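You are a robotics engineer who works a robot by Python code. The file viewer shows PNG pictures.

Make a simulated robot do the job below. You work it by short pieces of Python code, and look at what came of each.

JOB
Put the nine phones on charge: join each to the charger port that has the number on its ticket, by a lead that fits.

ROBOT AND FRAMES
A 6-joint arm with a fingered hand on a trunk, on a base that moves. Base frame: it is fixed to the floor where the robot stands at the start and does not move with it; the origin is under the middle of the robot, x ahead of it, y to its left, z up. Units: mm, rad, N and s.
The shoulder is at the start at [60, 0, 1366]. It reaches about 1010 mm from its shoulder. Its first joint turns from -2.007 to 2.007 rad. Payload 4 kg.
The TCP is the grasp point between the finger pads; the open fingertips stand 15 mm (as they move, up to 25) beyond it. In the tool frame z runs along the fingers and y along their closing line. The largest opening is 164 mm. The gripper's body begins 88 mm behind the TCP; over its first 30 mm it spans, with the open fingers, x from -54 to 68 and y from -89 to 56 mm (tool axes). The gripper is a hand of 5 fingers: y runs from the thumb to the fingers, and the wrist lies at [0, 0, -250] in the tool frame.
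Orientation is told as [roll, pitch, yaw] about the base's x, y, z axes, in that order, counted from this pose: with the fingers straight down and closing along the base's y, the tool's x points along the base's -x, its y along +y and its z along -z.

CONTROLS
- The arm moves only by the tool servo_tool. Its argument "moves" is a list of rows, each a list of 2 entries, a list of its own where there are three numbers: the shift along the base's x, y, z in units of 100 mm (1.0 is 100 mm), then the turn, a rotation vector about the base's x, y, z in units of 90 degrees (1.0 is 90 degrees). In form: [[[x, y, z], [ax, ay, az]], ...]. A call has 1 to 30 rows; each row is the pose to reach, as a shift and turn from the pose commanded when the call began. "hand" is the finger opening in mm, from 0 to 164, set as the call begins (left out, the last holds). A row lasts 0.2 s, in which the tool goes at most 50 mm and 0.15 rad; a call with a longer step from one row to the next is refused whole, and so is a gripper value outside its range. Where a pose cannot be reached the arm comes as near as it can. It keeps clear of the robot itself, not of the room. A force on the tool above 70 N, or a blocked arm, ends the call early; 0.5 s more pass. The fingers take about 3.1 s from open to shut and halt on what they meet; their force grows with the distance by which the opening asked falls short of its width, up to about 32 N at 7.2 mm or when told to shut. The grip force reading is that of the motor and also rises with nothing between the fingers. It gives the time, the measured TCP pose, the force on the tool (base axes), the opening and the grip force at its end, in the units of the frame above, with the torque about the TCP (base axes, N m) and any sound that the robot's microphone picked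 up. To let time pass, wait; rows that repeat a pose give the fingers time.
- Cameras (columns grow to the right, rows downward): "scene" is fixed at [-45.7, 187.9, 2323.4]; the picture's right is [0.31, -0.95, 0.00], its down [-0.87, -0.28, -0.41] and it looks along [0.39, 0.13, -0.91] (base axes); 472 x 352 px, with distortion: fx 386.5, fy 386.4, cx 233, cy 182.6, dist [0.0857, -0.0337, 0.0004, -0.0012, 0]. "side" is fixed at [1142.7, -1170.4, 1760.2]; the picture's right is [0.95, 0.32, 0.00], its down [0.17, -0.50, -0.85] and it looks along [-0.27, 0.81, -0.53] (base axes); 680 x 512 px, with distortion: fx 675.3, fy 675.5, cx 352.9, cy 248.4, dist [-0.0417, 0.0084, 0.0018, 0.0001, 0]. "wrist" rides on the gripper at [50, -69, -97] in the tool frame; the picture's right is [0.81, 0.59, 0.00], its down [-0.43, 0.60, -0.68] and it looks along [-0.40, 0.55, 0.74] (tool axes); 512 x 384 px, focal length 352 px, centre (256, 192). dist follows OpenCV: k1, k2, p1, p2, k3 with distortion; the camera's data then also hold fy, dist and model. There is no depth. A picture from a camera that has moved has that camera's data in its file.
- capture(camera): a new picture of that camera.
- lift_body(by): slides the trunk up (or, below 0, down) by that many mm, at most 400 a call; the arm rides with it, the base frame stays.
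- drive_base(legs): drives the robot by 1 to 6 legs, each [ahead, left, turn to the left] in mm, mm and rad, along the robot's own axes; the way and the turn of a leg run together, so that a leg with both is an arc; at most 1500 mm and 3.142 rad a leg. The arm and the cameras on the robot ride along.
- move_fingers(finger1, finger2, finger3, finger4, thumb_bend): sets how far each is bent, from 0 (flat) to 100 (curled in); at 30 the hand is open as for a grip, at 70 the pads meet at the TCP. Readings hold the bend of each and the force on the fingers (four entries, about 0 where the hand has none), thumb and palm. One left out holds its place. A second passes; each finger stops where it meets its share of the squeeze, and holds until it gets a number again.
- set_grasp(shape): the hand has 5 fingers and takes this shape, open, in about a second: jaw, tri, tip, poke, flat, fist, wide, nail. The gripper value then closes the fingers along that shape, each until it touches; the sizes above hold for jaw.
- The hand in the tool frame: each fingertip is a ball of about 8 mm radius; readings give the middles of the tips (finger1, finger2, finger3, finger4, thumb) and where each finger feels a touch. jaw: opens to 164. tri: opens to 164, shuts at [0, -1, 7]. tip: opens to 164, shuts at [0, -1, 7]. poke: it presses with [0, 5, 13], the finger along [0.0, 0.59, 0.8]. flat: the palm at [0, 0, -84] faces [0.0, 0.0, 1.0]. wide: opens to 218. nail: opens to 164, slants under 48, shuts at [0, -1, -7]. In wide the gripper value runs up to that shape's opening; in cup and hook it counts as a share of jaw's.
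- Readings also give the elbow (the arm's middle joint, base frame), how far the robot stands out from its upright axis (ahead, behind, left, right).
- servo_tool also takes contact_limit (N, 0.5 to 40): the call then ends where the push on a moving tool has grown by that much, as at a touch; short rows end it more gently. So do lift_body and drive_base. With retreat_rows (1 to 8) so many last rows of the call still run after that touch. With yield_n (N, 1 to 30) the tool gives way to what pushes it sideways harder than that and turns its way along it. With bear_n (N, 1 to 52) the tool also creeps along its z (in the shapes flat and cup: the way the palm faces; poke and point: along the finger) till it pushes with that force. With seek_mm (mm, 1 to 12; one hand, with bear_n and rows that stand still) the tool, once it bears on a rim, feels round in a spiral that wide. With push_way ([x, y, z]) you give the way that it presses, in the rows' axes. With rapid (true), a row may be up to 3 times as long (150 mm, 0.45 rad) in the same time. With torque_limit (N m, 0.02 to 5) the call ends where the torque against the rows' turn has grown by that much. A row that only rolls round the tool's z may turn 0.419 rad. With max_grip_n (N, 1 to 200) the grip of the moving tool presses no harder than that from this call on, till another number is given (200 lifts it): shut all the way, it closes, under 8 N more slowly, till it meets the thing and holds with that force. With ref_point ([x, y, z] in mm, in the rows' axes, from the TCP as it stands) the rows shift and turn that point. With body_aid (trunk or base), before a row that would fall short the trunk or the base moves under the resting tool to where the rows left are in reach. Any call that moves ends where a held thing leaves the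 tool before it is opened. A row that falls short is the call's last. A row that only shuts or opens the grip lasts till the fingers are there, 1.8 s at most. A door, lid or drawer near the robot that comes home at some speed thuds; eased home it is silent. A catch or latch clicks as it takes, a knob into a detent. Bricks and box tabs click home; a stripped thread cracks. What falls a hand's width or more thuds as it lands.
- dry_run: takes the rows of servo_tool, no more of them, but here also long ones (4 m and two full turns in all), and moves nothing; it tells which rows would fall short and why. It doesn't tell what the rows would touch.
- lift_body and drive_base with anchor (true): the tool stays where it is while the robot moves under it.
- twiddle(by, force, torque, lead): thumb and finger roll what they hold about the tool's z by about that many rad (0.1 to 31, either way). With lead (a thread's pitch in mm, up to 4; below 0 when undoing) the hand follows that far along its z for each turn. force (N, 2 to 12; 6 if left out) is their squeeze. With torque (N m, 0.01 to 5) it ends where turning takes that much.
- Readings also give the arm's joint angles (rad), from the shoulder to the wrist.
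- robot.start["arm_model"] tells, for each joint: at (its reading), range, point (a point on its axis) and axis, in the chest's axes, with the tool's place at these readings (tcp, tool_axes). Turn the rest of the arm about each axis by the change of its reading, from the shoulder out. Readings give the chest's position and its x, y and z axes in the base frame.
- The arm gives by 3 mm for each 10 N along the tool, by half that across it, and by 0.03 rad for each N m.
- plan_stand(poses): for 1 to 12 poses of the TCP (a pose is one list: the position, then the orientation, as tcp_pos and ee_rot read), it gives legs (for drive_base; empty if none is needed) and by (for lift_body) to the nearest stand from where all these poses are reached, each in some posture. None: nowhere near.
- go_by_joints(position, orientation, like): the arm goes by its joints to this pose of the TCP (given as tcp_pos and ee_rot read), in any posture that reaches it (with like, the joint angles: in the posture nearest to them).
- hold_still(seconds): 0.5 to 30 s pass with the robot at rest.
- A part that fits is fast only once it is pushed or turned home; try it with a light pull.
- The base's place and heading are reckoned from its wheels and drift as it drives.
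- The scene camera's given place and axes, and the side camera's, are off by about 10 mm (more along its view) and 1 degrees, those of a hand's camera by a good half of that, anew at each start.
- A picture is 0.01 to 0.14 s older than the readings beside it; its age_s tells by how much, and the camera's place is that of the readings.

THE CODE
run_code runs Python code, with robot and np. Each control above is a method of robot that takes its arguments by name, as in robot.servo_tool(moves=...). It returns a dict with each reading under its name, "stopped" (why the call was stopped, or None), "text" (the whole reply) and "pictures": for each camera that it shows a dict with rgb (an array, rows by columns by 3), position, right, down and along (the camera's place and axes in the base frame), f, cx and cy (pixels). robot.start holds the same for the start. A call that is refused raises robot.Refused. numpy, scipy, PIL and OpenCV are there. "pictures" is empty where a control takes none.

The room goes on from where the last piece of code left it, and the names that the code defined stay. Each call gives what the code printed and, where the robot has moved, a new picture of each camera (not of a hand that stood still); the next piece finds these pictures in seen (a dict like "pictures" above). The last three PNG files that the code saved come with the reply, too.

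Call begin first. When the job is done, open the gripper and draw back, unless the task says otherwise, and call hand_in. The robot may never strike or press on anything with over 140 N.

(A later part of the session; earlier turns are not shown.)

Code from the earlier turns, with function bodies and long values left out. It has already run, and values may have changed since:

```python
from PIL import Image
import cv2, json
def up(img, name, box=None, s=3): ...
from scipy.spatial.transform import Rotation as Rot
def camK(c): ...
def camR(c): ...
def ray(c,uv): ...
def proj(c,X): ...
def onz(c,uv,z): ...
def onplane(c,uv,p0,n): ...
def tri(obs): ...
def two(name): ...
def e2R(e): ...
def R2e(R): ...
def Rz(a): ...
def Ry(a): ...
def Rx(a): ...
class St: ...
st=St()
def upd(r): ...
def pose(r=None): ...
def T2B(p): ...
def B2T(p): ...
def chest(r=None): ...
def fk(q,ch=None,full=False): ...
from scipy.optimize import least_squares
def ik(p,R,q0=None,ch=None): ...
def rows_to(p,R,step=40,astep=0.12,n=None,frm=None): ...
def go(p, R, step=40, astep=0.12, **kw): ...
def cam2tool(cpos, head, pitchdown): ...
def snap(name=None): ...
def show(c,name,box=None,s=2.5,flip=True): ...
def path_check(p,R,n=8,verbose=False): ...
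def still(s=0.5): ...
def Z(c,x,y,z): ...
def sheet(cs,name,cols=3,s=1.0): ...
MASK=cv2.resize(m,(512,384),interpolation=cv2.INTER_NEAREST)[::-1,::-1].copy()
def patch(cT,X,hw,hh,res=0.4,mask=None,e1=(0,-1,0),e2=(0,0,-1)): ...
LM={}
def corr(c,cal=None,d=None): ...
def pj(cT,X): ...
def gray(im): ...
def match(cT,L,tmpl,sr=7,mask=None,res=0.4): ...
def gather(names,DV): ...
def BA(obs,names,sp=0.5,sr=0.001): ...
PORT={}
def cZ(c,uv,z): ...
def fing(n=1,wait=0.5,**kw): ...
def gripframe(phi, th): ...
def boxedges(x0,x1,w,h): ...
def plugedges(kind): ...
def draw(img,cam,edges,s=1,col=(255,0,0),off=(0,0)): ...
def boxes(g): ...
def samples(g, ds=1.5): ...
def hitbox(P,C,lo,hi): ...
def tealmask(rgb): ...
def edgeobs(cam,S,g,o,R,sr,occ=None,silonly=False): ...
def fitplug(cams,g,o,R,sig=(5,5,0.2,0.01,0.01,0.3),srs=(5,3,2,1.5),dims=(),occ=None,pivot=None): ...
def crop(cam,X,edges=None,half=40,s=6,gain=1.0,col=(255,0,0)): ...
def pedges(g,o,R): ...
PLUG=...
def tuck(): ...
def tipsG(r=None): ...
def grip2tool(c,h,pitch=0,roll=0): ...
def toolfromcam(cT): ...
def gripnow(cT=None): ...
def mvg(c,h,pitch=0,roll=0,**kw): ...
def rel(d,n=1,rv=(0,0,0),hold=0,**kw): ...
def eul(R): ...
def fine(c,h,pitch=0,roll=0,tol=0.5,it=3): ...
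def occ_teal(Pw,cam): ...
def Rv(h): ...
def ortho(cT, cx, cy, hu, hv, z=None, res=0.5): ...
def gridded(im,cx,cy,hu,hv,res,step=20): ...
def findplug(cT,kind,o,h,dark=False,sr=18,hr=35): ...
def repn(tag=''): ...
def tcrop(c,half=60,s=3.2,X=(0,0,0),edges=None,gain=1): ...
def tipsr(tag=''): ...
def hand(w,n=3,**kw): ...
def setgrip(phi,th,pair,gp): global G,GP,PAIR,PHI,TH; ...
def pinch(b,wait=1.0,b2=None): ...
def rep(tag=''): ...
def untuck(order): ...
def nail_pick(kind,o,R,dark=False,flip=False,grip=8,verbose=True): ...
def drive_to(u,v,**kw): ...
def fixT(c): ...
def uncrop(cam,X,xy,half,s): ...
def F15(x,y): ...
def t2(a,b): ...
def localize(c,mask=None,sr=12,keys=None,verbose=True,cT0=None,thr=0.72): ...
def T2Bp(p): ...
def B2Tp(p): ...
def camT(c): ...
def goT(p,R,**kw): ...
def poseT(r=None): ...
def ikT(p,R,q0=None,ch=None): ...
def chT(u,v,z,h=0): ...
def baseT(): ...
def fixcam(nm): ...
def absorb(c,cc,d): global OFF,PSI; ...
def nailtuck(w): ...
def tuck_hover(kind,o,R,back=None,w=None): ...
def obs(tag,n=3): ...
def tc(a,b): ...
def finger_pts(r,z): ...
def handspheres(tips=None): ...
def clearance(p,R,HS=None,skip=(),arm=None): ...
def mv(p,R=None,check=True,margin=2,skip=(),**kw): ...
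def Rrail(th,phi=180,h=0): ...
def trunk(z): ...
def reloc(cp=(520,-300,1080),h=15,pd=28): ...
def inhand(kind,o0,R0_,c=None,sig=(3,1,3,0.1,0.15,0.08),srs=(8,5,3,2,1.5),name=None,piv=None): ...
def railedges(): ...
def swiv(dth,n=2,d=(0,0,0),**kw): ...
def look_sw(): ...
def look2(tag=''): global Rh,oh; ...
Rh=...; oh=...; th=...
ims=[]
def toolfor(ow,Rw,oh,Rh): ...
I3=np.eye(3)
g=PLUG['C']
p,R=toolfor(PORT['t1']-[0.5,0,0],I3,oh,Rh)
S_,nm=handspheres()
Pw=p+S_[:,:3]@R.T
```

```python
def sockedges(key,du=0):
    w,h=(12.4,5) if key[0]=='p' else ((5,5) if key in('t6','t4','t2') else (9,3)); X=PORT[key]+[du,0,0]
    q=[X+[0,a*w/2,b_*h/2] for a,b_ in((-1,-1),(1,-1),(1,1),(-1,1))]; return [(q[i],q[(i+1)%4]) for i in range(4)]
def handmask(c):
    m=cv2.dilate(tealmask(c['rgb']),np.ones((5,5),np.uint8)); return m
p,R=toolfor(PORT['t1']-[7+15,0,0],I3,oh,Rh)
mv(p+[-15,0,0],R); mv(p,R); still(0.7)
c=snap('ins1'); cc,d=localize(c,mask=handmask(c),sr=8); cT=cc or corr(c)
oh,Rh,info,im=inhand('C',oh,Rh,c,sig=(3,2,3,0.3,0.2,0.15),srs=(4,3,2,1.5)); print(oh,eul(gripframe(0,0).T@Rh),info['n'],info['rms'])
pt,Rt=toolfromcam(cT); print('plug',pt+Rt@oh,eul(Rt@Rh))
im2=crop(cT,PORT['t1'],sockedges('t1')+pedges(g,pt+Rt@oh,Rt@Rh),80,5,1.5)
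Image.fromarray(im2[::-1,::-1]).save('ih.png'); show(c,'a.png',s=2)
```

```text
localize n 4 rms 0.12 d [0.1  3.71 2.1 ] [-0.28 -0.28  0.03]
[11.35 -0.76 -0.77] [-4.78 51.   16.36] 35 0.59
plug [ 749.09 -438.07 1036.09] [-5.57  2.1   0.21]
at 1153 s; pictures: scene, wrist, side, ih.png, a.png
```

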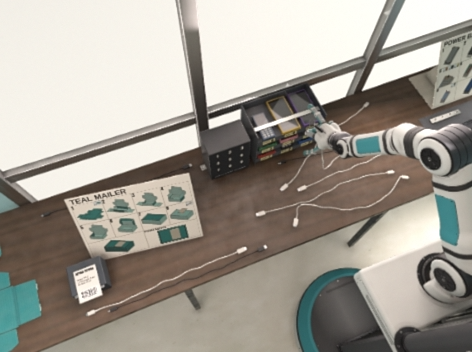

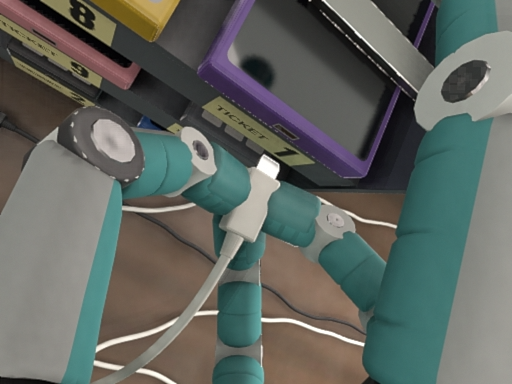

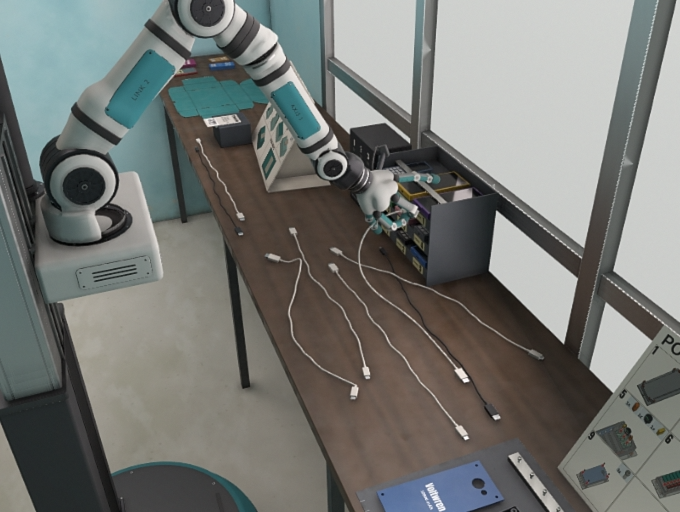

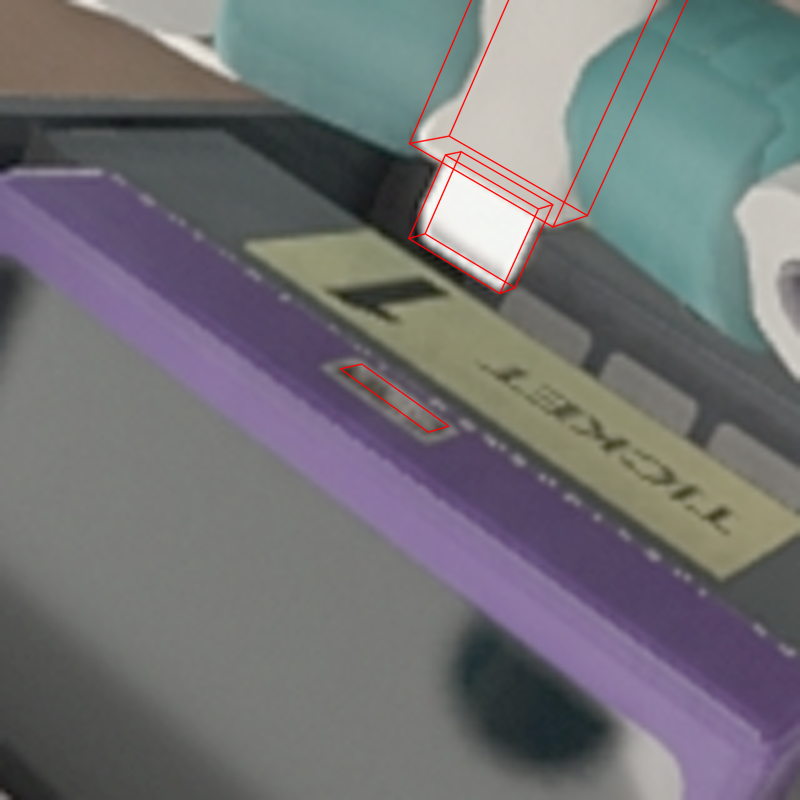

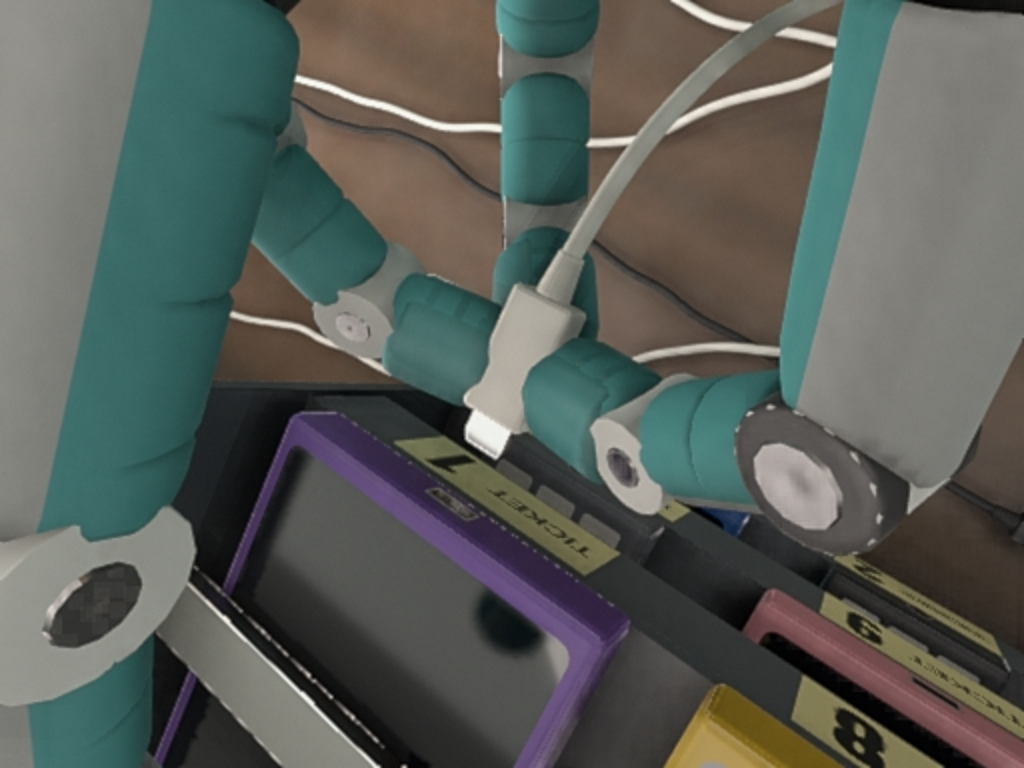

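```python
class H: pass
H.kind='C'; H.o=oh; H.R=Rh; H.d=d
def measure(key,refit=True,sr=6,sig=(2,2,2,0.15,0.1,0.1),verbose=True,img=True):
    c=snap(); cT0=corr(c); m=handmask(c)
    if H.d is not None:
        cT0=dict(cT0); cT0['position']=cT0['position']+H.d[:3]; Rc=camR(cT0)@Rot.from_rotvec(H.d[3:]).as_matrix().T; cT0['right'],cT0['down'],cT0['along']=Rc
    cc,d=localize(c,mask=m,sr=sr,cT0=cT0,verbose=verbose); cT=cc or cT0; g=PLUG[H.kind]
    if refit:
        o2,R2,info,im=inhand(H.kind,H.o,H.R,c,sig=sig,srs=(4,3,2,1.5))
        if verbose: print('  ih',o2,eul(H.R.T@R2),info['n'],info['rms'])
        if info['n']>15: H.o,H.R=o2,R2
    pt,Rt=toolfromcam(cT); ow=pt+Rt@H.o; Rw=Rt@H.R; tip=ow+Rw[:,0]*g['l']
    if verbose: print('  tip-socket',tip-PORT[key],'eul',eul(Rw))
    H.c=c; H.cT=cT; H.tip=tip; H.Rw=Rw; H.Rt=Rt; H.pt=pt
    if img: H.im=np.hstack([crop(cT,PORT[key],e,50,7,1.5)[::-1,::-1] for e in(None,sockedges(key)+pedges(g,ow,Rw))])
    return tip-PORT[key],Rw
def correct(key,gap,Rw_t=None,gain=1.0,off=(0,0,0),**kw):
    Rw_t=np.eye(3) if Rw_t is None else Rw_t
    rv=Rot.from_matrix(Rw_t@H.Rw.T).as_rotvec()*gain; d=PORT[key]+[-gap,0,0]+np.array(off)-H.tip
    n=int(max(np.linalg.norm(d)/6,np.linalg.norm(rv)/0.05))+1
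    return rel(d,n,rv=rv,hold=3,ref_point=[float(x) for x in T2B(H.tip-H.pt)],**kw)
def creep(n,step=0.7,fl=1.2,F0=None,verbose=True):
    F0=B2T(st.r.get('mean force',st.r['wrist_force'])) if F0 is None else F0
    for i in range(n):
        rel([step,0,0],1,hold=3); F=B2T(st.r['mean force'])-F0
        if verbose: print('   ',i,poseT()[0],F.round(2),st.r['finger forces'],st.r.get('sound',''))
        if F[0]<-fl: return i+1,F
    return n,F
measure('t1'); correct('t1',4,gain=0.6); measure('t1'); Image.fromarray(H.im).save('ih.png')
```

```text
localize n 4 rms 0.11 d [-0.12  0.26 -0.01] [-0.07 -0.03 -0.  ]
  ih [11.54 -1.08 -1.07] [-2.16 -3.09  0.4 ] 30 0.67
  tip-socket [-13.22   2.12   3.68] eul [-7.79 -0.96  0.91]
localize n 3 rms 0.06 d [-0.16 -0.87  0.05] [ 0.14 -0.03  0.86]
  ih [11.41 -0.84 -0.65] [-2.24 -0.4   0.27] 31 0.69
  tip-socket [-2.58 -1.18 -0.24] eul [-4.78 -0.61  1.42]
at 1154 s; pictures: scene, wrist, side, ih.png
```

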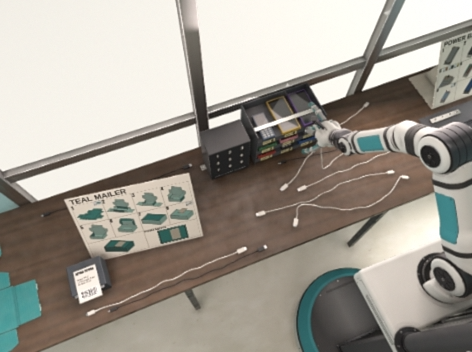

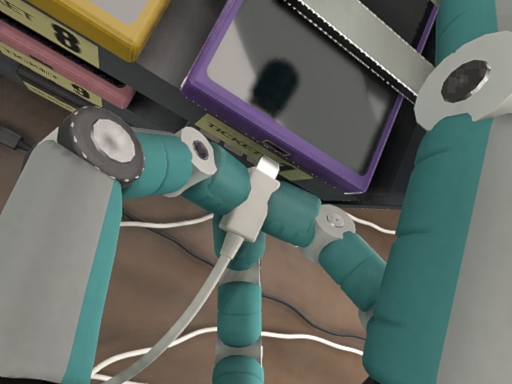

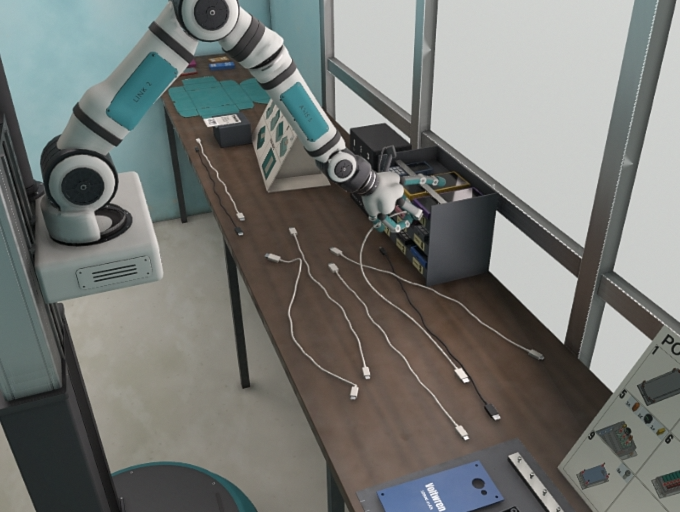

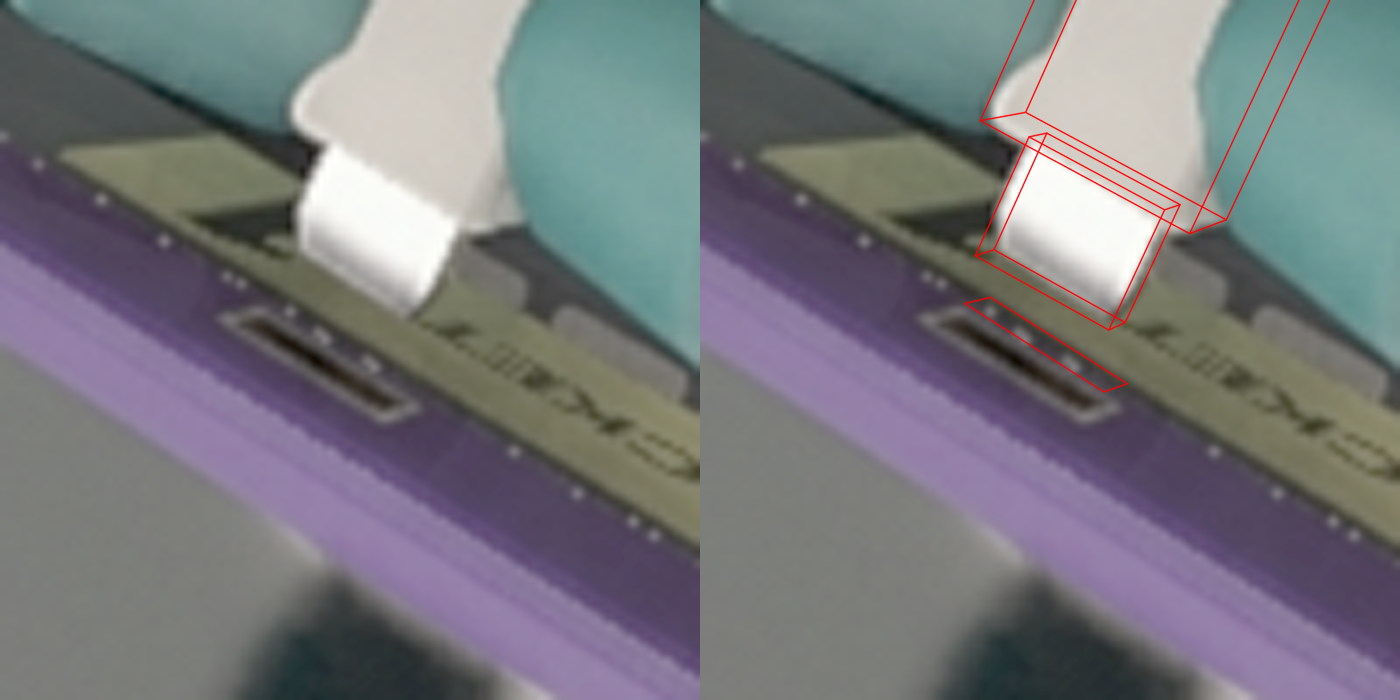

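```python
def localize(c,mask=None,sr=12,keys=None,verbose=True,cT0=None,thr=0.72,sg=None):
    cT=cT0 or corr(c); d=np.zeros(6); mask=MASK if mask is None else mask
    def adj(cT,d):
        o=dict(cT); o['position']=cT['position']+d[:3]; Rc=camR(cT)@Rot.from_rotvec(d[3:]).as_matrix().T; o['right'],o['down'],o['along']=Rc; return o
    sg=np.array(sg) if sg is not None else (np.array([10,10,1.5,.003,.003,.02]) if sr>10 else np.array([3,3,1.5,.002,.002,.002]))
    for s_ in (sr,3):
        cc=adj(cT,d); ob=[]
        for k,L in LM.items():
            if keys and k not in keys: continue
            if s_>5 and 'd' not in k: continue
            m=match(cc,L,L['tmpl'],s_,mask)
            if m and m[1]>thr: ob.append((k,L['X'],m[0]))
        if len(ob)<2: 
            if verbose: print('localize: too few',len(ob))
            return None,len(ob)
        X=np.array([o[1] for o in ob]); uv=np.array([o[2] for o in ob])
        s=least_squares(lambda d:np.r_[(pj(adj(cT,d),X)-uv).ravel()/0.4,d/sg],d,loss='soft_l1',x_scale=sg); d=s.x
    if verbose: print('localize',[o[0] for o in ob],'rms',round(float(np.sqrt(np.mean((s.fun[:-6]*0.4)**2))),2),'d',d[:3].round(2),np.degrees(d[3:]).round(2))
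    return adj(cT,d),d
still(0.5); F0=B2T(st.r['mean force']); print(F0)
n,F=creep(10,0.7,1.0,F0)
measure('t1'); Image.fromarray(H.im).save('ih.png')
```

```text
[-0.09 -0.24 -0.14]
    0 [ 750.58 -440.88 1020.41] [ 0.45  0.17 -0.2 ] [0.0, 5.4, 0.0, 0.0, 4.7, 0.0] 
    1 [ 751.07 -440.12 1019.81] [0.21 0.53 0.01] [0.0, 5.4, 0.0, 0.0, 4.7, 0.1] 
    2 [ 751.77 -440.05 1019.71] [0.36 0.16 0.16] [0.0, 5.5, 0.0, 0.0, 4.6, 0.0] 
    3 [ 751.91 -440.68 1022.11] [0.34 0.16 0.22] [0.1, 5.5, 0.0, 0.0, 4.6, 0.0] 
    4 [ 752.96 -439.08 1021.71] [ 0.06  0.23 -0.41] [0.1, 5.5, 0.1, 0.0, 4.6, 0.0] 
    5 [ 753.71 -440.21 1021.11] [-0.35  0.22  0.03] [0.0, 5.4, 0.1, 0.2, 4.6, 0.0] 
    6 [ 754.34 -440.08 1020.91] [-0.21 -0.06  0.5 ] [0.0, 5.4, 0.0, 0.0, 4.7, 0.0] 
    7 [ 755.19 -438.72 1021.11] [-1.19 -0.18  0.17] [0.0, 5.6, 0.0, 0.0, 4.9, 0.0] 
localize ['td8', 't9', 'td9'] rms 0.25 d [0.12 1.74 0.49] [0.06 0.04 0.01]
  ih [11.11 -0.4  -0.74] [ 3.98  3.58 -0.38] 35 0.66
  tip-socket [ 0.7  -0.82 -1.16] eul [-1.02  2.84 -0.05]
at 1162 s; pictures: scene, wrist, side, ih.png
```

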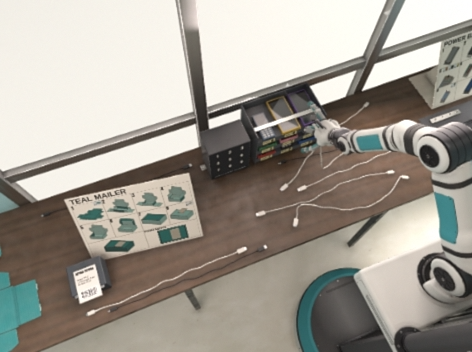

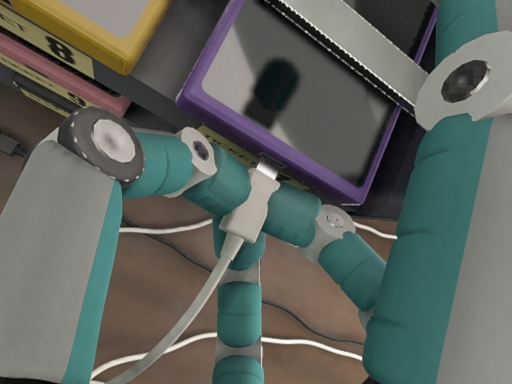

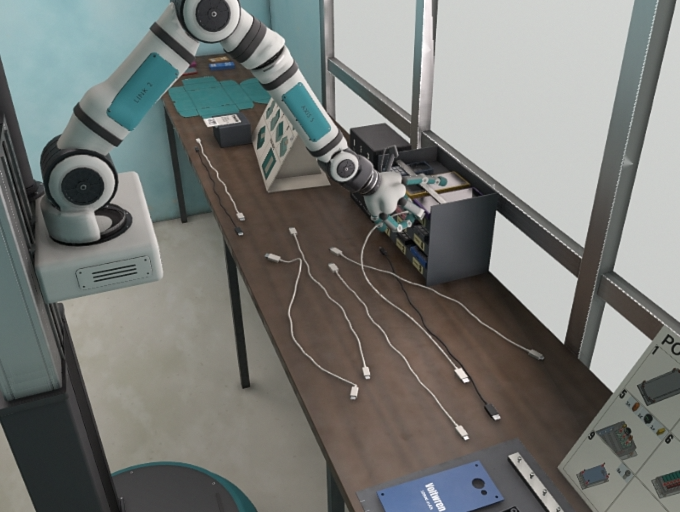

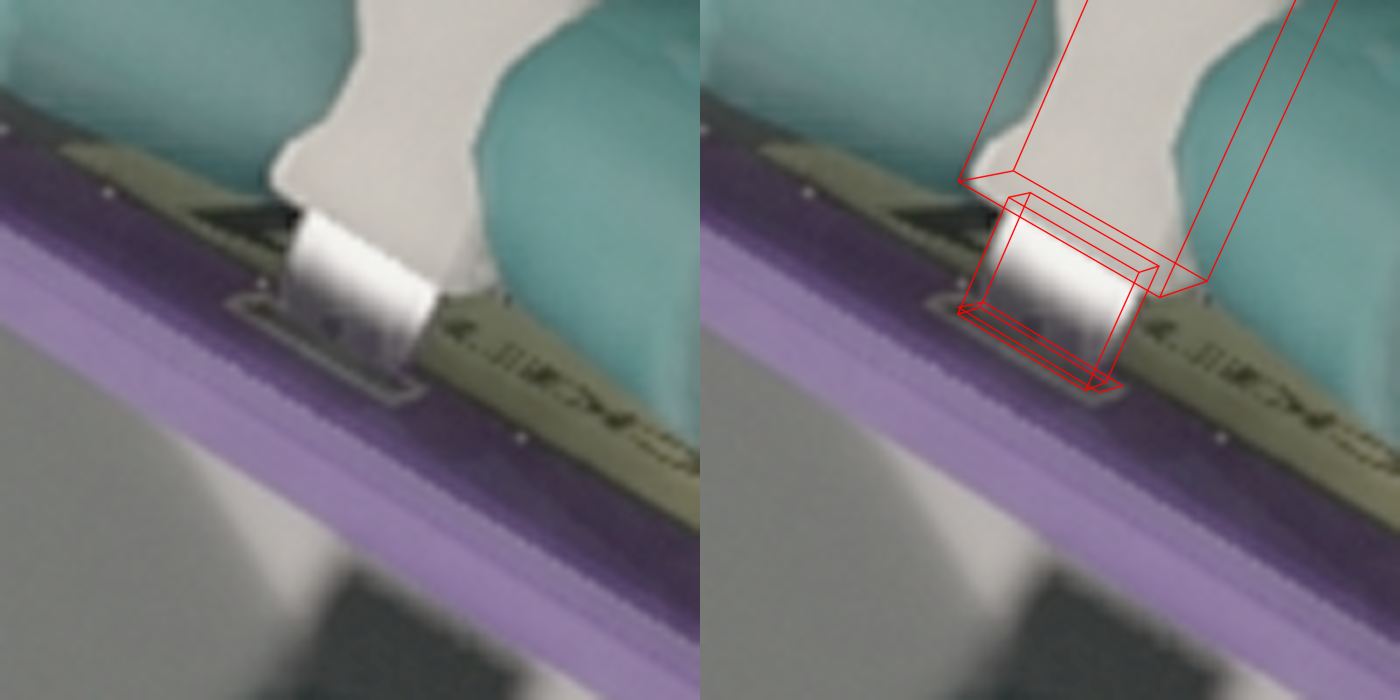

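```python
ims=[]
def stepF(d,hold=3,**kw):
    rel(d,1,hold=hold,**kw); F=B2T(st.r['mean force'])-F0; print('   ',np.array(d),poseT()[0],F.round(2),st.r['finger forces'],st.r.get('sound',''),st.r['stopped'] or ''); return F
def peek(key,half=40,s=6):
    c=snap(); cT=corr(c); ims.append(tcrop(c,half,s,X=H.o,gain=1.5)[::-1,::-1]); return c
for i in range(4):
    F=stepF([0,-0.1,0.6]); peek('t1')
Image.fromarray(np.hstack(ims)).save('ih.png')
```

```text
[ 0.  -0.1  0.6] [ 754.45 -439.79 1021.01] [-2.17  0.15  0.25] [0.1, 6.2, 2.8, 0.0, 5.1, 0.1]  
    [ 0.  -0.1  0.6] [ 755.26 -440.06 1021.81] [-1.71  0.38  0.32] [0.1, 5.7, 2.6, 0.0, 5.5, 0.0]  
    [ 0.  -0.1  0.6] [ 753.96 -439.12 1022.41] [-0.15 -0.03 -0.08] [0.1, 5.8, 0.1, 0.0, 5.9, 0.0]  
    [ 0.  -0.1  0.6] [ 754.02 -439.05 1022.41] [-0.08 -0.35 -0.16] [0.0, 5.9, 0.1, 0.0, 5.9, 0.1]
at 1166 s; pictures: scene, wrist, side, ih.png
```

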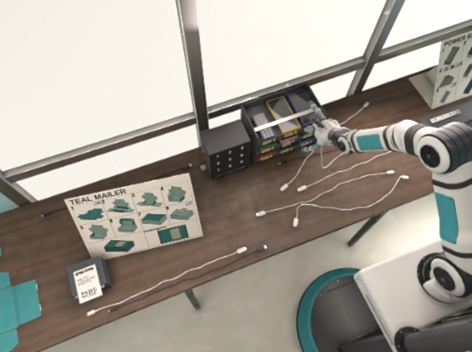

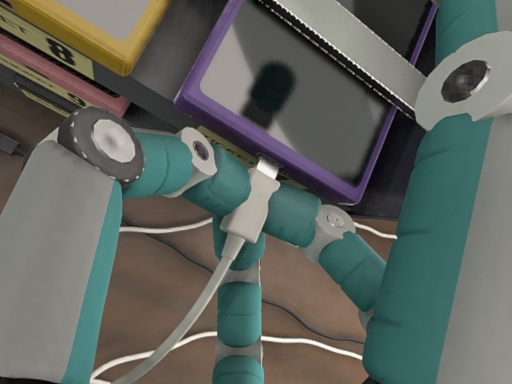

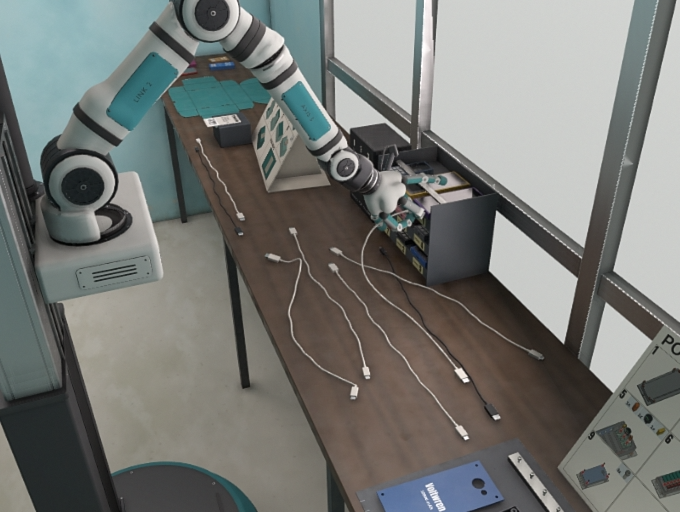

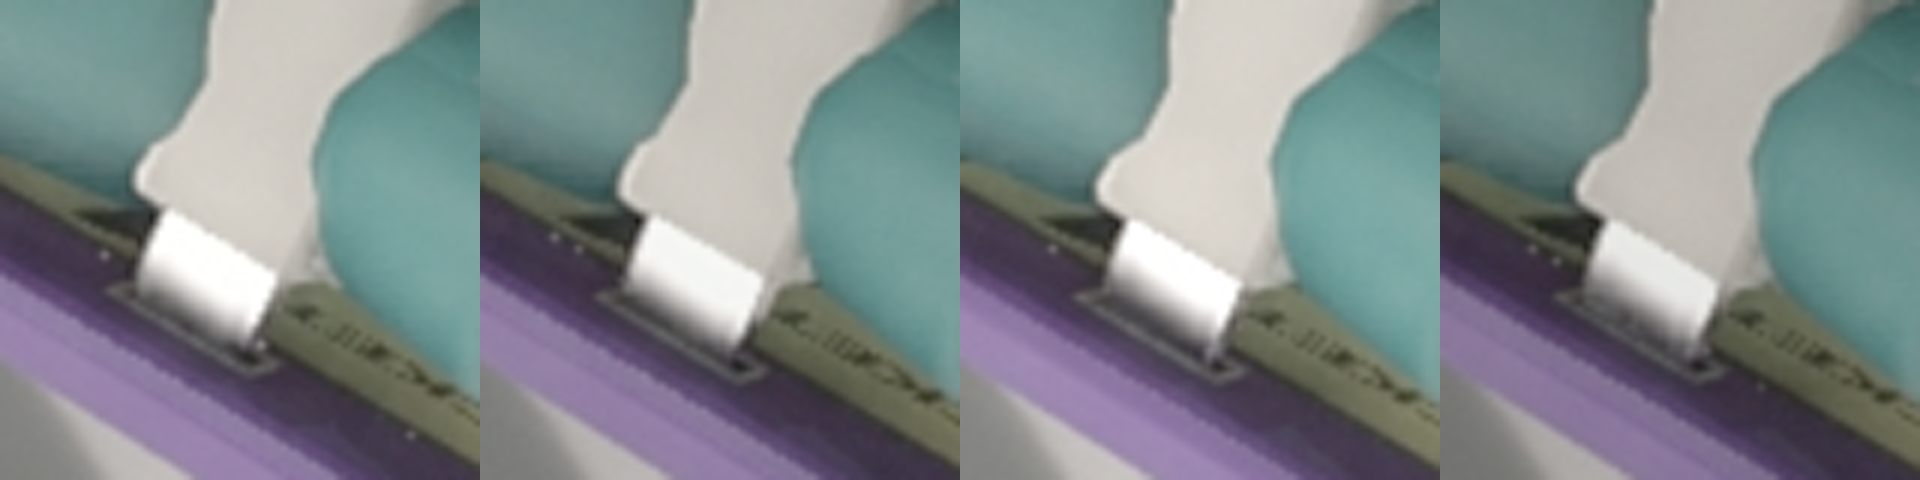

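```python
ims=[]
for i in range(8):
    F=stepF([0.8,0,0])
    if i%2: peek('t1')
    if F[0]<-5: break
peek('t1')
Image.fromarray(np.hstack(ims[-4:])).save('ih.png'); print(st.r['text'])
```

```text
[0.8 0.  0. ] [ 756.4  -439.45 1023.01] [-2.45  0.6  -1.35] [0.0, 6.6, 2.1, 0.0, 8.9, 0.0]  
    [0.8 0.  0. ] [ 756.98 -439.53 1022.81] [-3.68  0.91 -0.87] [0.0, 6.2, 2.1, 0.1, 8.9, 0.0]  
    [0.8 0.  0. ] [ 757.08 -440.52 1023.01] [-3.69  0.69 -1.02] [0.0, 6.7, 2.2, 0.0, 8.8, 0.0]  
    [0.8 0.  0. ] [ 757.17 -440.72 1023.11] [-4.48  0.62 -2.16] [0.0, 7.5, 2.0, 0.0, 9.8, 0.0]  
    [0.8 0.  0. ] [ 756.24 -440.6  1023.31] [-5.98  1.15 -2.14] [0.0, 7.5, 1.8, 0.0, 10.7, 0.1]  
time: 1170.2
tcp_pos: [868.6, 140.0, 1024.1]
ee_rot: [-0.401, 0.757, -2.939]
wrist_force: [-6.1, -3.3, -2.4]
mean force: [-5.28, -3.14, -2.28]
ft_torque: [0.0, -0.03, 0.01]
grip_width: 4.6
finger_force: 7.8
shape: nail
bend: [27.0, 74.0, 75.0, 27.0, 94.0]
finger forces: [0.0, 7.5, 1.8, 0.0, 10.7, 0.1]
fingertips: [[88.9, -29.1, 5.5], [6.9, 8.2, -6.2], [-5.0, 5.5, -9.2], [-89.5, -29.2, 4.8], [0.2, -8.4, -9.5]]
touch: [-, [6.0, 5.9, -5.7], [-0.6, 3.5, -11.7], -, [2.5, -6.0, -7.4]]
joint angles: [-0.066, 0.677, 0.0, 1.922, 0.002, -0.297, 1.96]
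elbow: [556.7, -153.9, 1516.7]
joints allow a turn about the tool's z of: [1.047, -4.887]
trunk travel left (down, up): [-798.0, 192.0]
robot x, y, heading: [327.9, -363.4, 0.687]
stands out: [817.0, 333.0, 319.0, 308.0]
chest position: [327.6, -361.8, 1268.8]
chest axes: [[0.7732, 0.6342, -0.0013], [-0.6342, 0.7732, -0.0012], [0.0002, 0.0017, 1.0]]
stops so far: 1
at 1170 s; pictures: scene, wrist, side, ih.png
```

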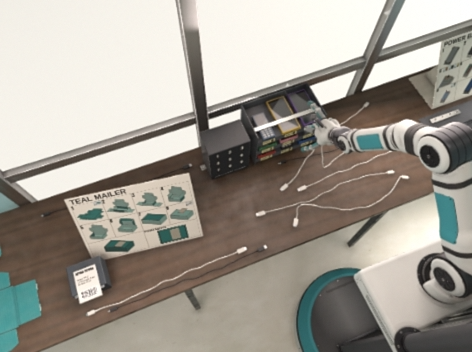

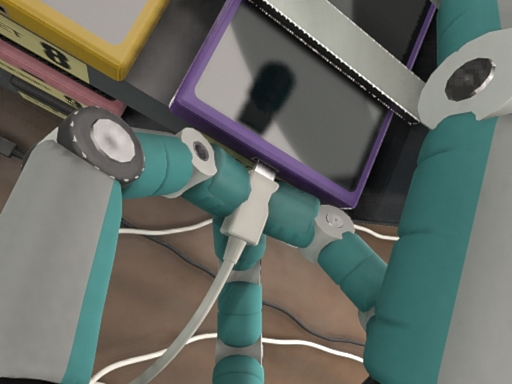

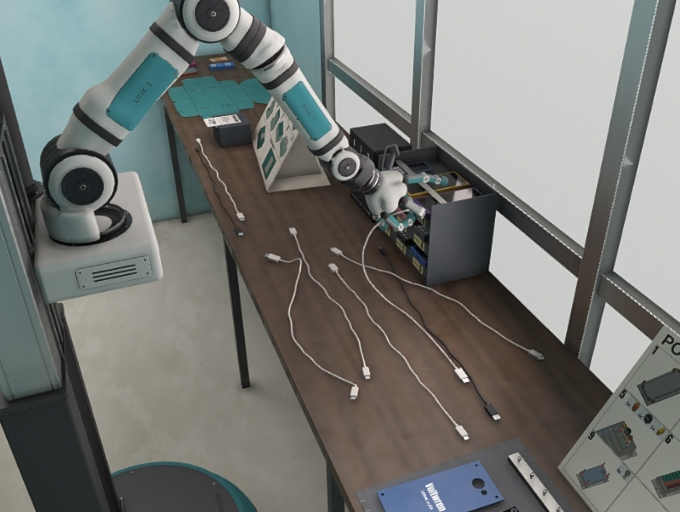

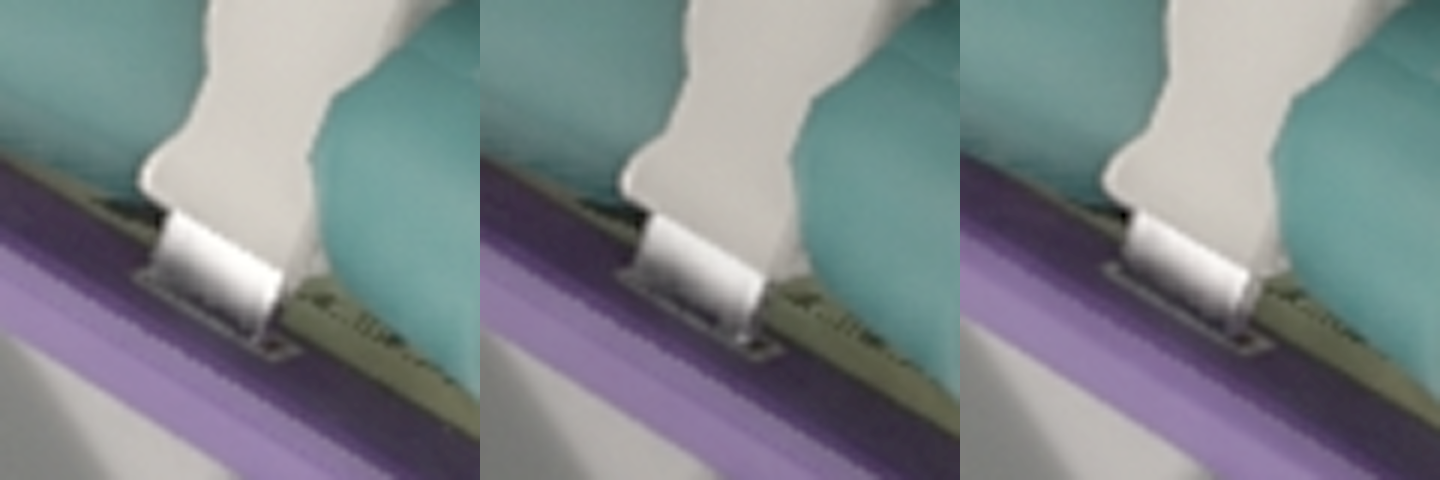

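```python
ims=[]
for i in range(8):
    F=stepF([0.7 if F[0]>-9 else 0,np.clip(0.25*F[1],-.5,.5),np.clip(0.25*F[2],-.6,.6)])
    if i%2: peek('t1')
    if F[0]<-11: break
peek('t1')
Image.fromarray(np.hstack(ims[-4:])).save('ih.png'); repn()
```

```text
[ 0.7   0.29 -0.53] [ 757.78 -439.03 1021.91] [-6.5   0.41 -0.94] [0.0, 7.5, 2.4, 0.0, 8.9, 0.0]  
    [ 0.7   0.1  -0.23] [ 758.16 -439.2  1022.01] [-6.93 -0.19 -1.18] [0.1, 8.2, 2.1, 0.0, 9.0, 0.0]  
    [ 0.7  -0.05 -0.29] [ 757.54 -440.9  1022.41] [-7.33 -0.32  0.22] [0.1, 8.0, 2.5, 0.0, 8.1, 0.0]  
    [ 0.7  -0.08  0.05] [ 757.92 -441.07 1022.51] [-9.07  0.34 -0.62] [0.0, 8.1, 2.4, 0.0, 9.3, 0.0]  
    [ 0.    0.09 -0.15] [ 758.06 -441.06 1021.91] [-7.81  0.1   0.06] [0.1, 8.3, 2.6, 0.0, 8.7, 0.0]  
    [0.7  0.03 0.01] [ 759.19 -438.89 1022.61] [-8.3  -0.61 -0.33] [0.0, 8.2, 2.4, 0.0, 8.0, 0.0]  
    [ 0.7  -0.15 -0.08] [ 758.24 -440.05 1021.11] [-8.57  0.27 -0.18] [0.0, 8.1, 3.2, 0.0, 8.7, 0.0]  
    [ 0.7   0.07 -0.04] [ 758.65 -439.86 1021.21] [-9.54 -0.93 -0.51] [0.0, 8.7, 3.3, 0.1, 8.6, 0.0]  
 p [ 758.65 -439.86 1021.21] w 5.1 gf 8.4 ff [0.0, 8.7, 3.3, 0.1, 8.6, 0.0] F [-9.63 -1.16 -0.65] tips [6.3, 9.3, -8.2] [-6.1, 5.0, -9.2] [0.2, -8.4, -9.5] [[5.6, 5.9, -8.4], [-2.1, 3.4, -12.5], [0.3, -5.8, -8.8]]
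at 1178 s; pictures: scene, wrist, side, ih.png
```

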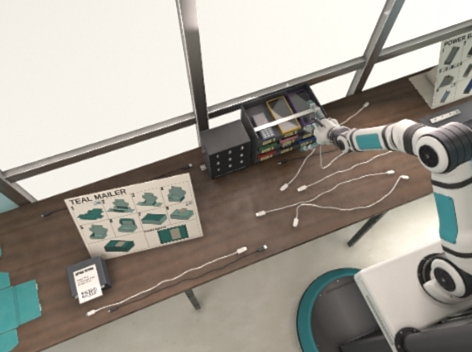

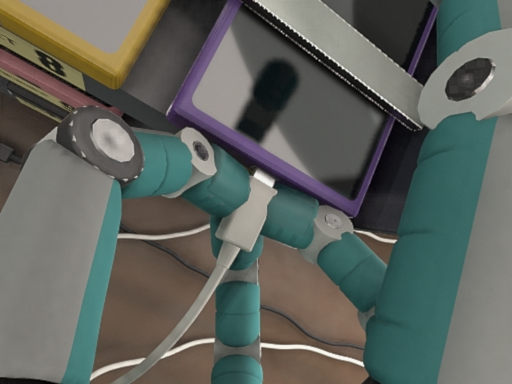

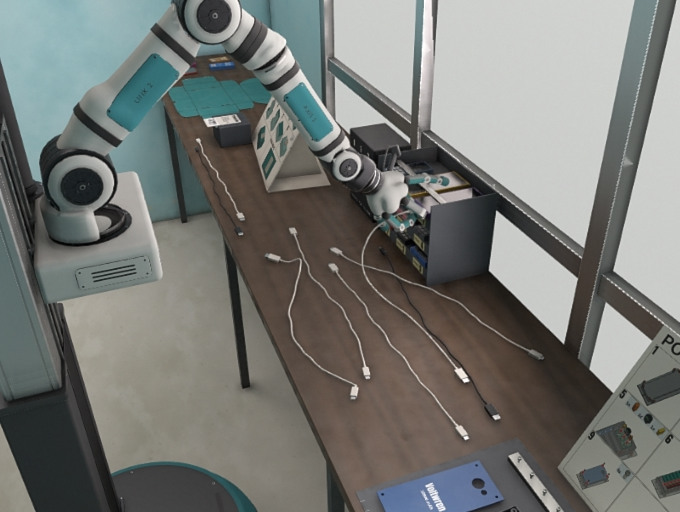

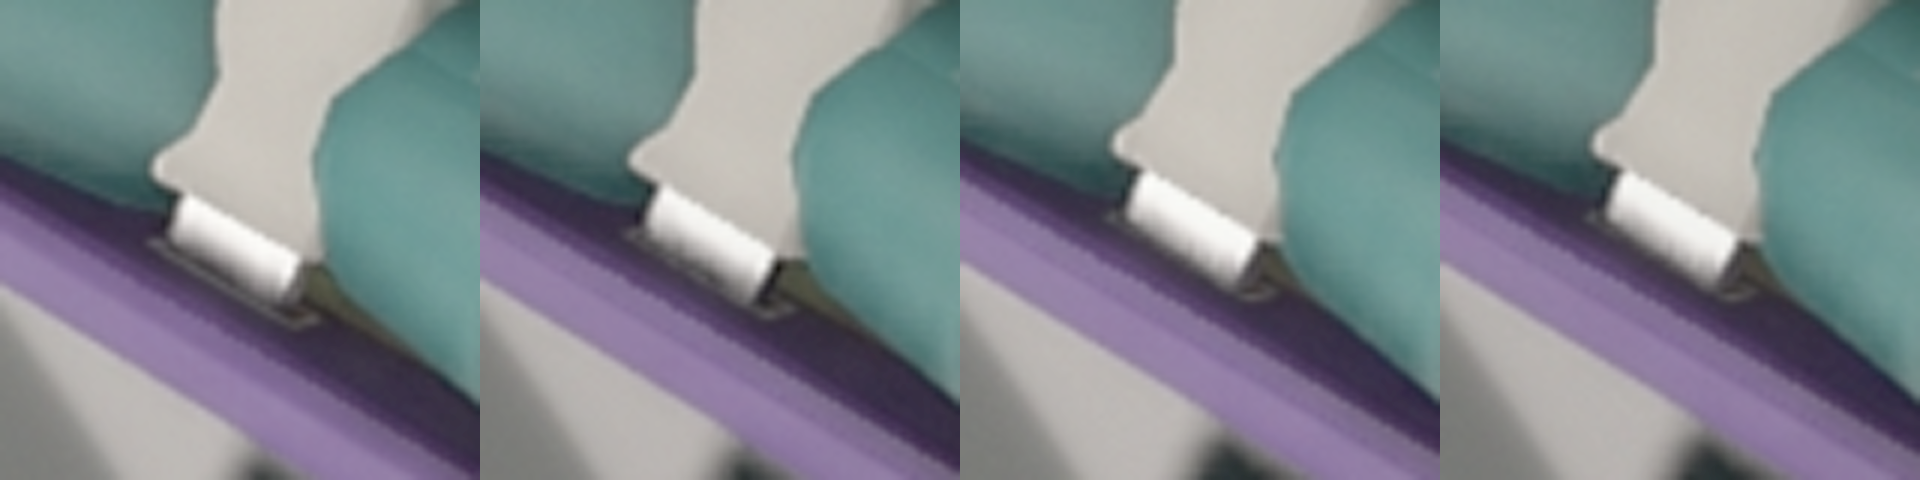

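```python
ims=[]
for i in range(9):
    F=stepF([-0.8,0,0])
    if i%2==0: peek('t1',30,8)
    if F[0]>1.5: break
peek('t1',30,8)
Image.fromarray(np.hstack(ims[-4:])).save('ih.png'); repn()
```

```text
[-0.8  0.   0. ] [ 758.38 -440.03 1021.21] [-8.49 -0.22  0.09] [0.1, 8.5, 3.1, 0.1, 7.9, 0.1]  
    [-0.8  0.   0. ] [ 758.04 -440.14 1021.41] [-6.7  -1.   -0.15] [0.0, 8.2, 3.0, 0.1, 7.5, 0.0]  
    [-0.8  0.   0. ] [ 758.04 -440.14 1021.41] [-7.14 -0.63 -0.28] [0.0, 8.2, 3.1, 0.0, 7.4, 0.0]  
    [-0.8  0.   0. ] [ 759.58 -440.62 1022.01] [-4.34 -0.05 -0.96] [0.1, 7.4, 3.0, 0.1, 7.2, 0.0]  
    [-0.8  0.   0. ] [ 759.51 -440.7  1022.21] [-4.33 -0.11 -0.06] [0.0, 7.9, 3.2, 0.0, 6.7, 0.0]  
    [-0.8  0.   0. ] [ 759.16 -440.67 1022.21] [-2.12 -0.85 -0.45] [0.1, 8.0, 2.6, 0.1, 6.7, 0.0]  
    [-0.8  0.   0. ] [ 759.28 -440.51 1020.81] [-0.56 -0.87 -0.25] [0.0, 8.1, 2.3, 0.0, 6.2, 0.0]  
    [-0.8  0.   0. ] [ 758.7  -439.65 1022.51] [ 1.46 -1.39  0.61] [0.0, 6.9, 1.8, 0.0, 5.0, 0.0]  
    [-0.8  0.   0. ] [ 758.62 -439.58 1022.41] [ 1.85 -1.53  0.91] [0.0, 6.7, 1.6, 0.1, 5.4, 0.0]  
 p [ 758.62 -439.58 1022.41] w 3.5 gf 8.0 ff [0.0, 6.7, 1.6, 0.1, 5.4, 0.0] F [ 1.76 -1.76  0.77] tips [8.6, 8.5, -6.7] [-4.9, 4.6, -9.4] [0.3, -9.2, -7.7] [[6.3, 4.5, -7.2], [-1.2, 3.8, -12.6], [0.9, -6.7, -7.7]]
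at 1186 s; pictures: scene, wrist, side, ih.png
```

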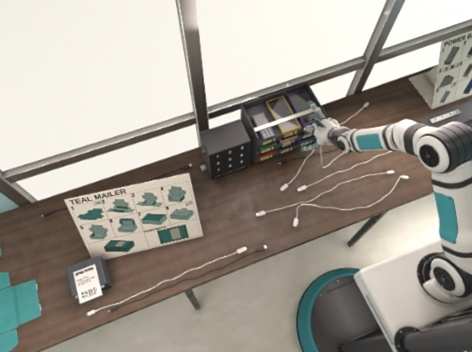

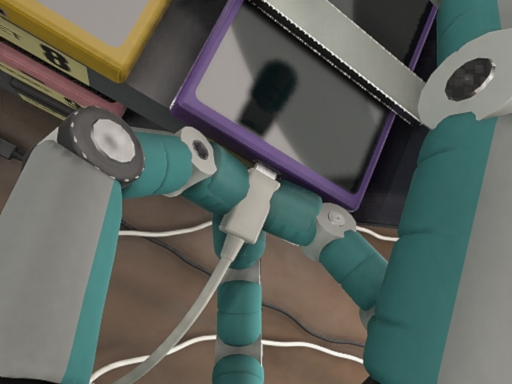

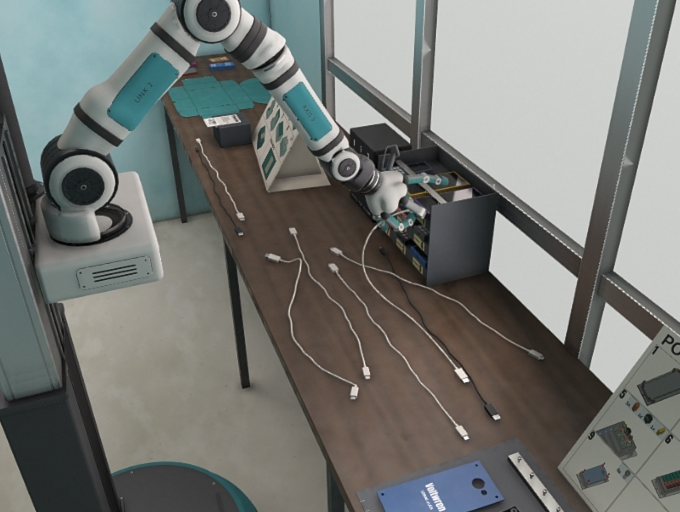

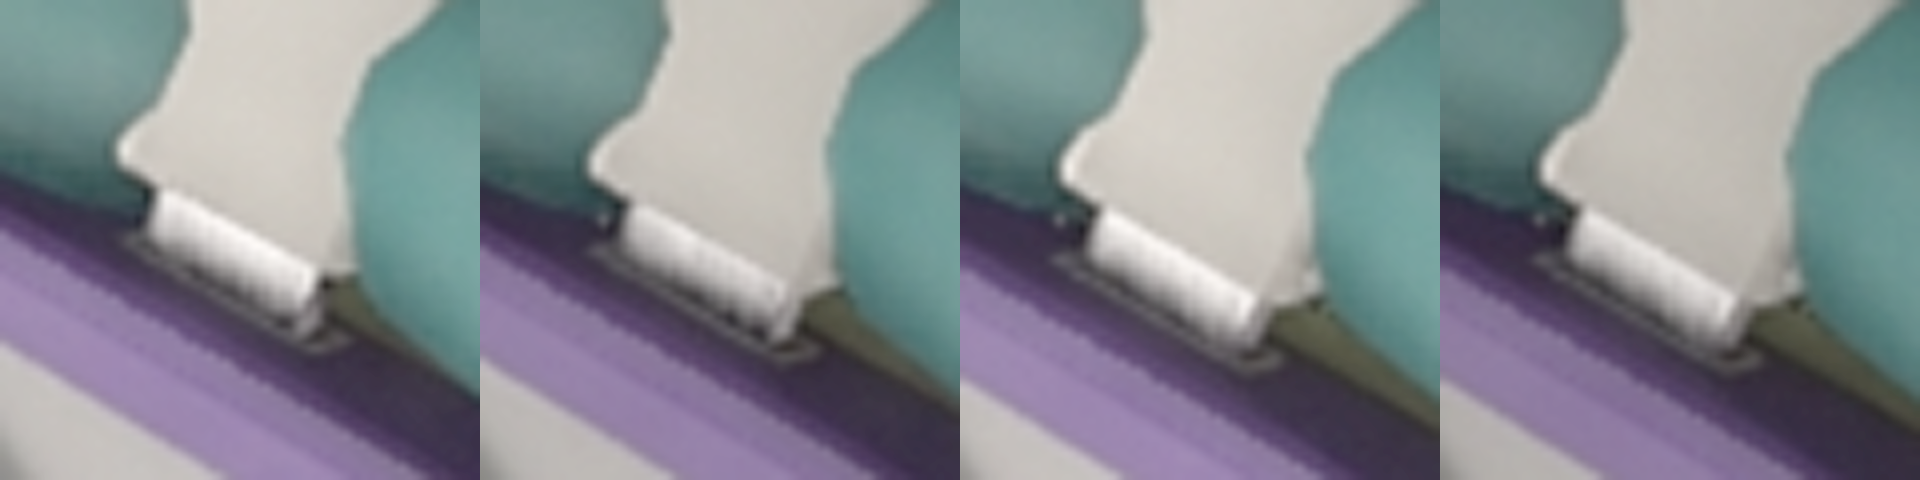

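```python
ims=[]
F=stepF([2,-0.3,0.1],max_grip_n=15)
for i in range(12):
    F=stepF([1.2,np.clip(0.2*F[1],-.5,.5),np.clip(0.2*F[2],-.6,.6)])
    if i>2: peek('t1',30,8)
    if F[0]<-14: break
Image.fromarray(np.vstack([np.hstack(ims[-8:-4]),np.hstack(ims[-4:])]) if len(ims)>=8 else np.hstack(ims[-4:])).save('ih.png'); repn(); print(st.r.keys())
```

```text
[ 2.  -0.3  0.1] [ 758.37 -440.67 1021.31] [-0.63  0.11  0.86] [0.0, 8.9, 2.7, 0.1, 9.8, 0.0]  
    [1.2  0.02 0.17] [ 758.62 -441.   1021.71] [-2.89 -0.17 -0.2 ] [0.1, 12.0, 4.0, 0.0, 14.3, 0.0]  
    [ 1.2  -0.03 -0.04] [ 758.81 -440.77 1021.41] [-4.54 -0.64  1.02] [0.1, 12.9, 4.5, 0.0, 14.2, 0.1]  
    [ 1.2  -0.13  0.2 ] [ 759.19 -440.31 1021.61] [-6.01 -0.68  0.53] [0.0, 13.0, 4.6, 0.0, 14.9, 0.1]  
    [ 1.2  -0.14  0.11] [ 759.63 -440.41 1021.51] [-7.96 -0.02  0.08] [0.0, 13.9, 4.7, 0.0, 16.5, 0.0]  
    [ 1.2  -0.    0.02] [ 760.23 -439.99 1022.01] [-9.32  1.06 -0.18] [0.0, 14.3, 5.3, 0.0, 17.9, 0.1]  
    [ 1.2   0.21 -0.04] [ 761.31 -440.88 1021.31] [-10.69  -0.13  -0.36] [0.0, 14.3, 7.0, 0.0, 17.5, 0.0]  
    [ 1.2  -0.03 -0.07] [ 761.97 -438.97 1020.51] [-12.07  -0.04  -0.35] [0.1, 14.6, 7.4, 0.1, 18.0, 0.0]  
    [ 1.2  -0.01 -0.07] [ 762.64 -440.68 1021.01] [-13.37  -0.14  -0.85] [0.0, 16.3, 6.7, 0.0, 18.4, 0.0]  
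    [ 1.2  -0.03 -0.17] [ 763.19 -440.48 1020.91] [-14.75   0.02  -0.25] [0.0, 19.4, 7.1, 0.1, 17.9, 0.0]  
 p [ 763.19 -440.48 1020.91] w 3.8 gf 14.6 ff [0.0, 19.4, 7.1, 0.1, 17.9, 0.0] F [-14.84  -0.22  -0.39] tips [5.9, 9.0, -8.6] [-5.3, 3.6, -10.0] [0.4, -6.4, -10.2] [[4.9, 7.3, -8.2], [-2.3, 1.7, -9.3], [0.3, -4.2, -9.3]] 
dict_keys(['stopped', 'text', 'time', 'tcp_pos', 'ee_rot', 'wrist_force', 'mean force', 'ft_torque', 'grip_width', 'finger_force', 'shape', 'bend', 'finger forces', 'fingertips', 'touch', 'joint angles', 'elbow', "joints allow a turn about the tool's z of", 'trunk travel left (down, up)', 'robot x, y, heading', 'stands out', 'chest position', 'chest axes', 'stops so far', 'pictures'])
at 1195 s; pictures: scene, wrist, side, ih.png
```

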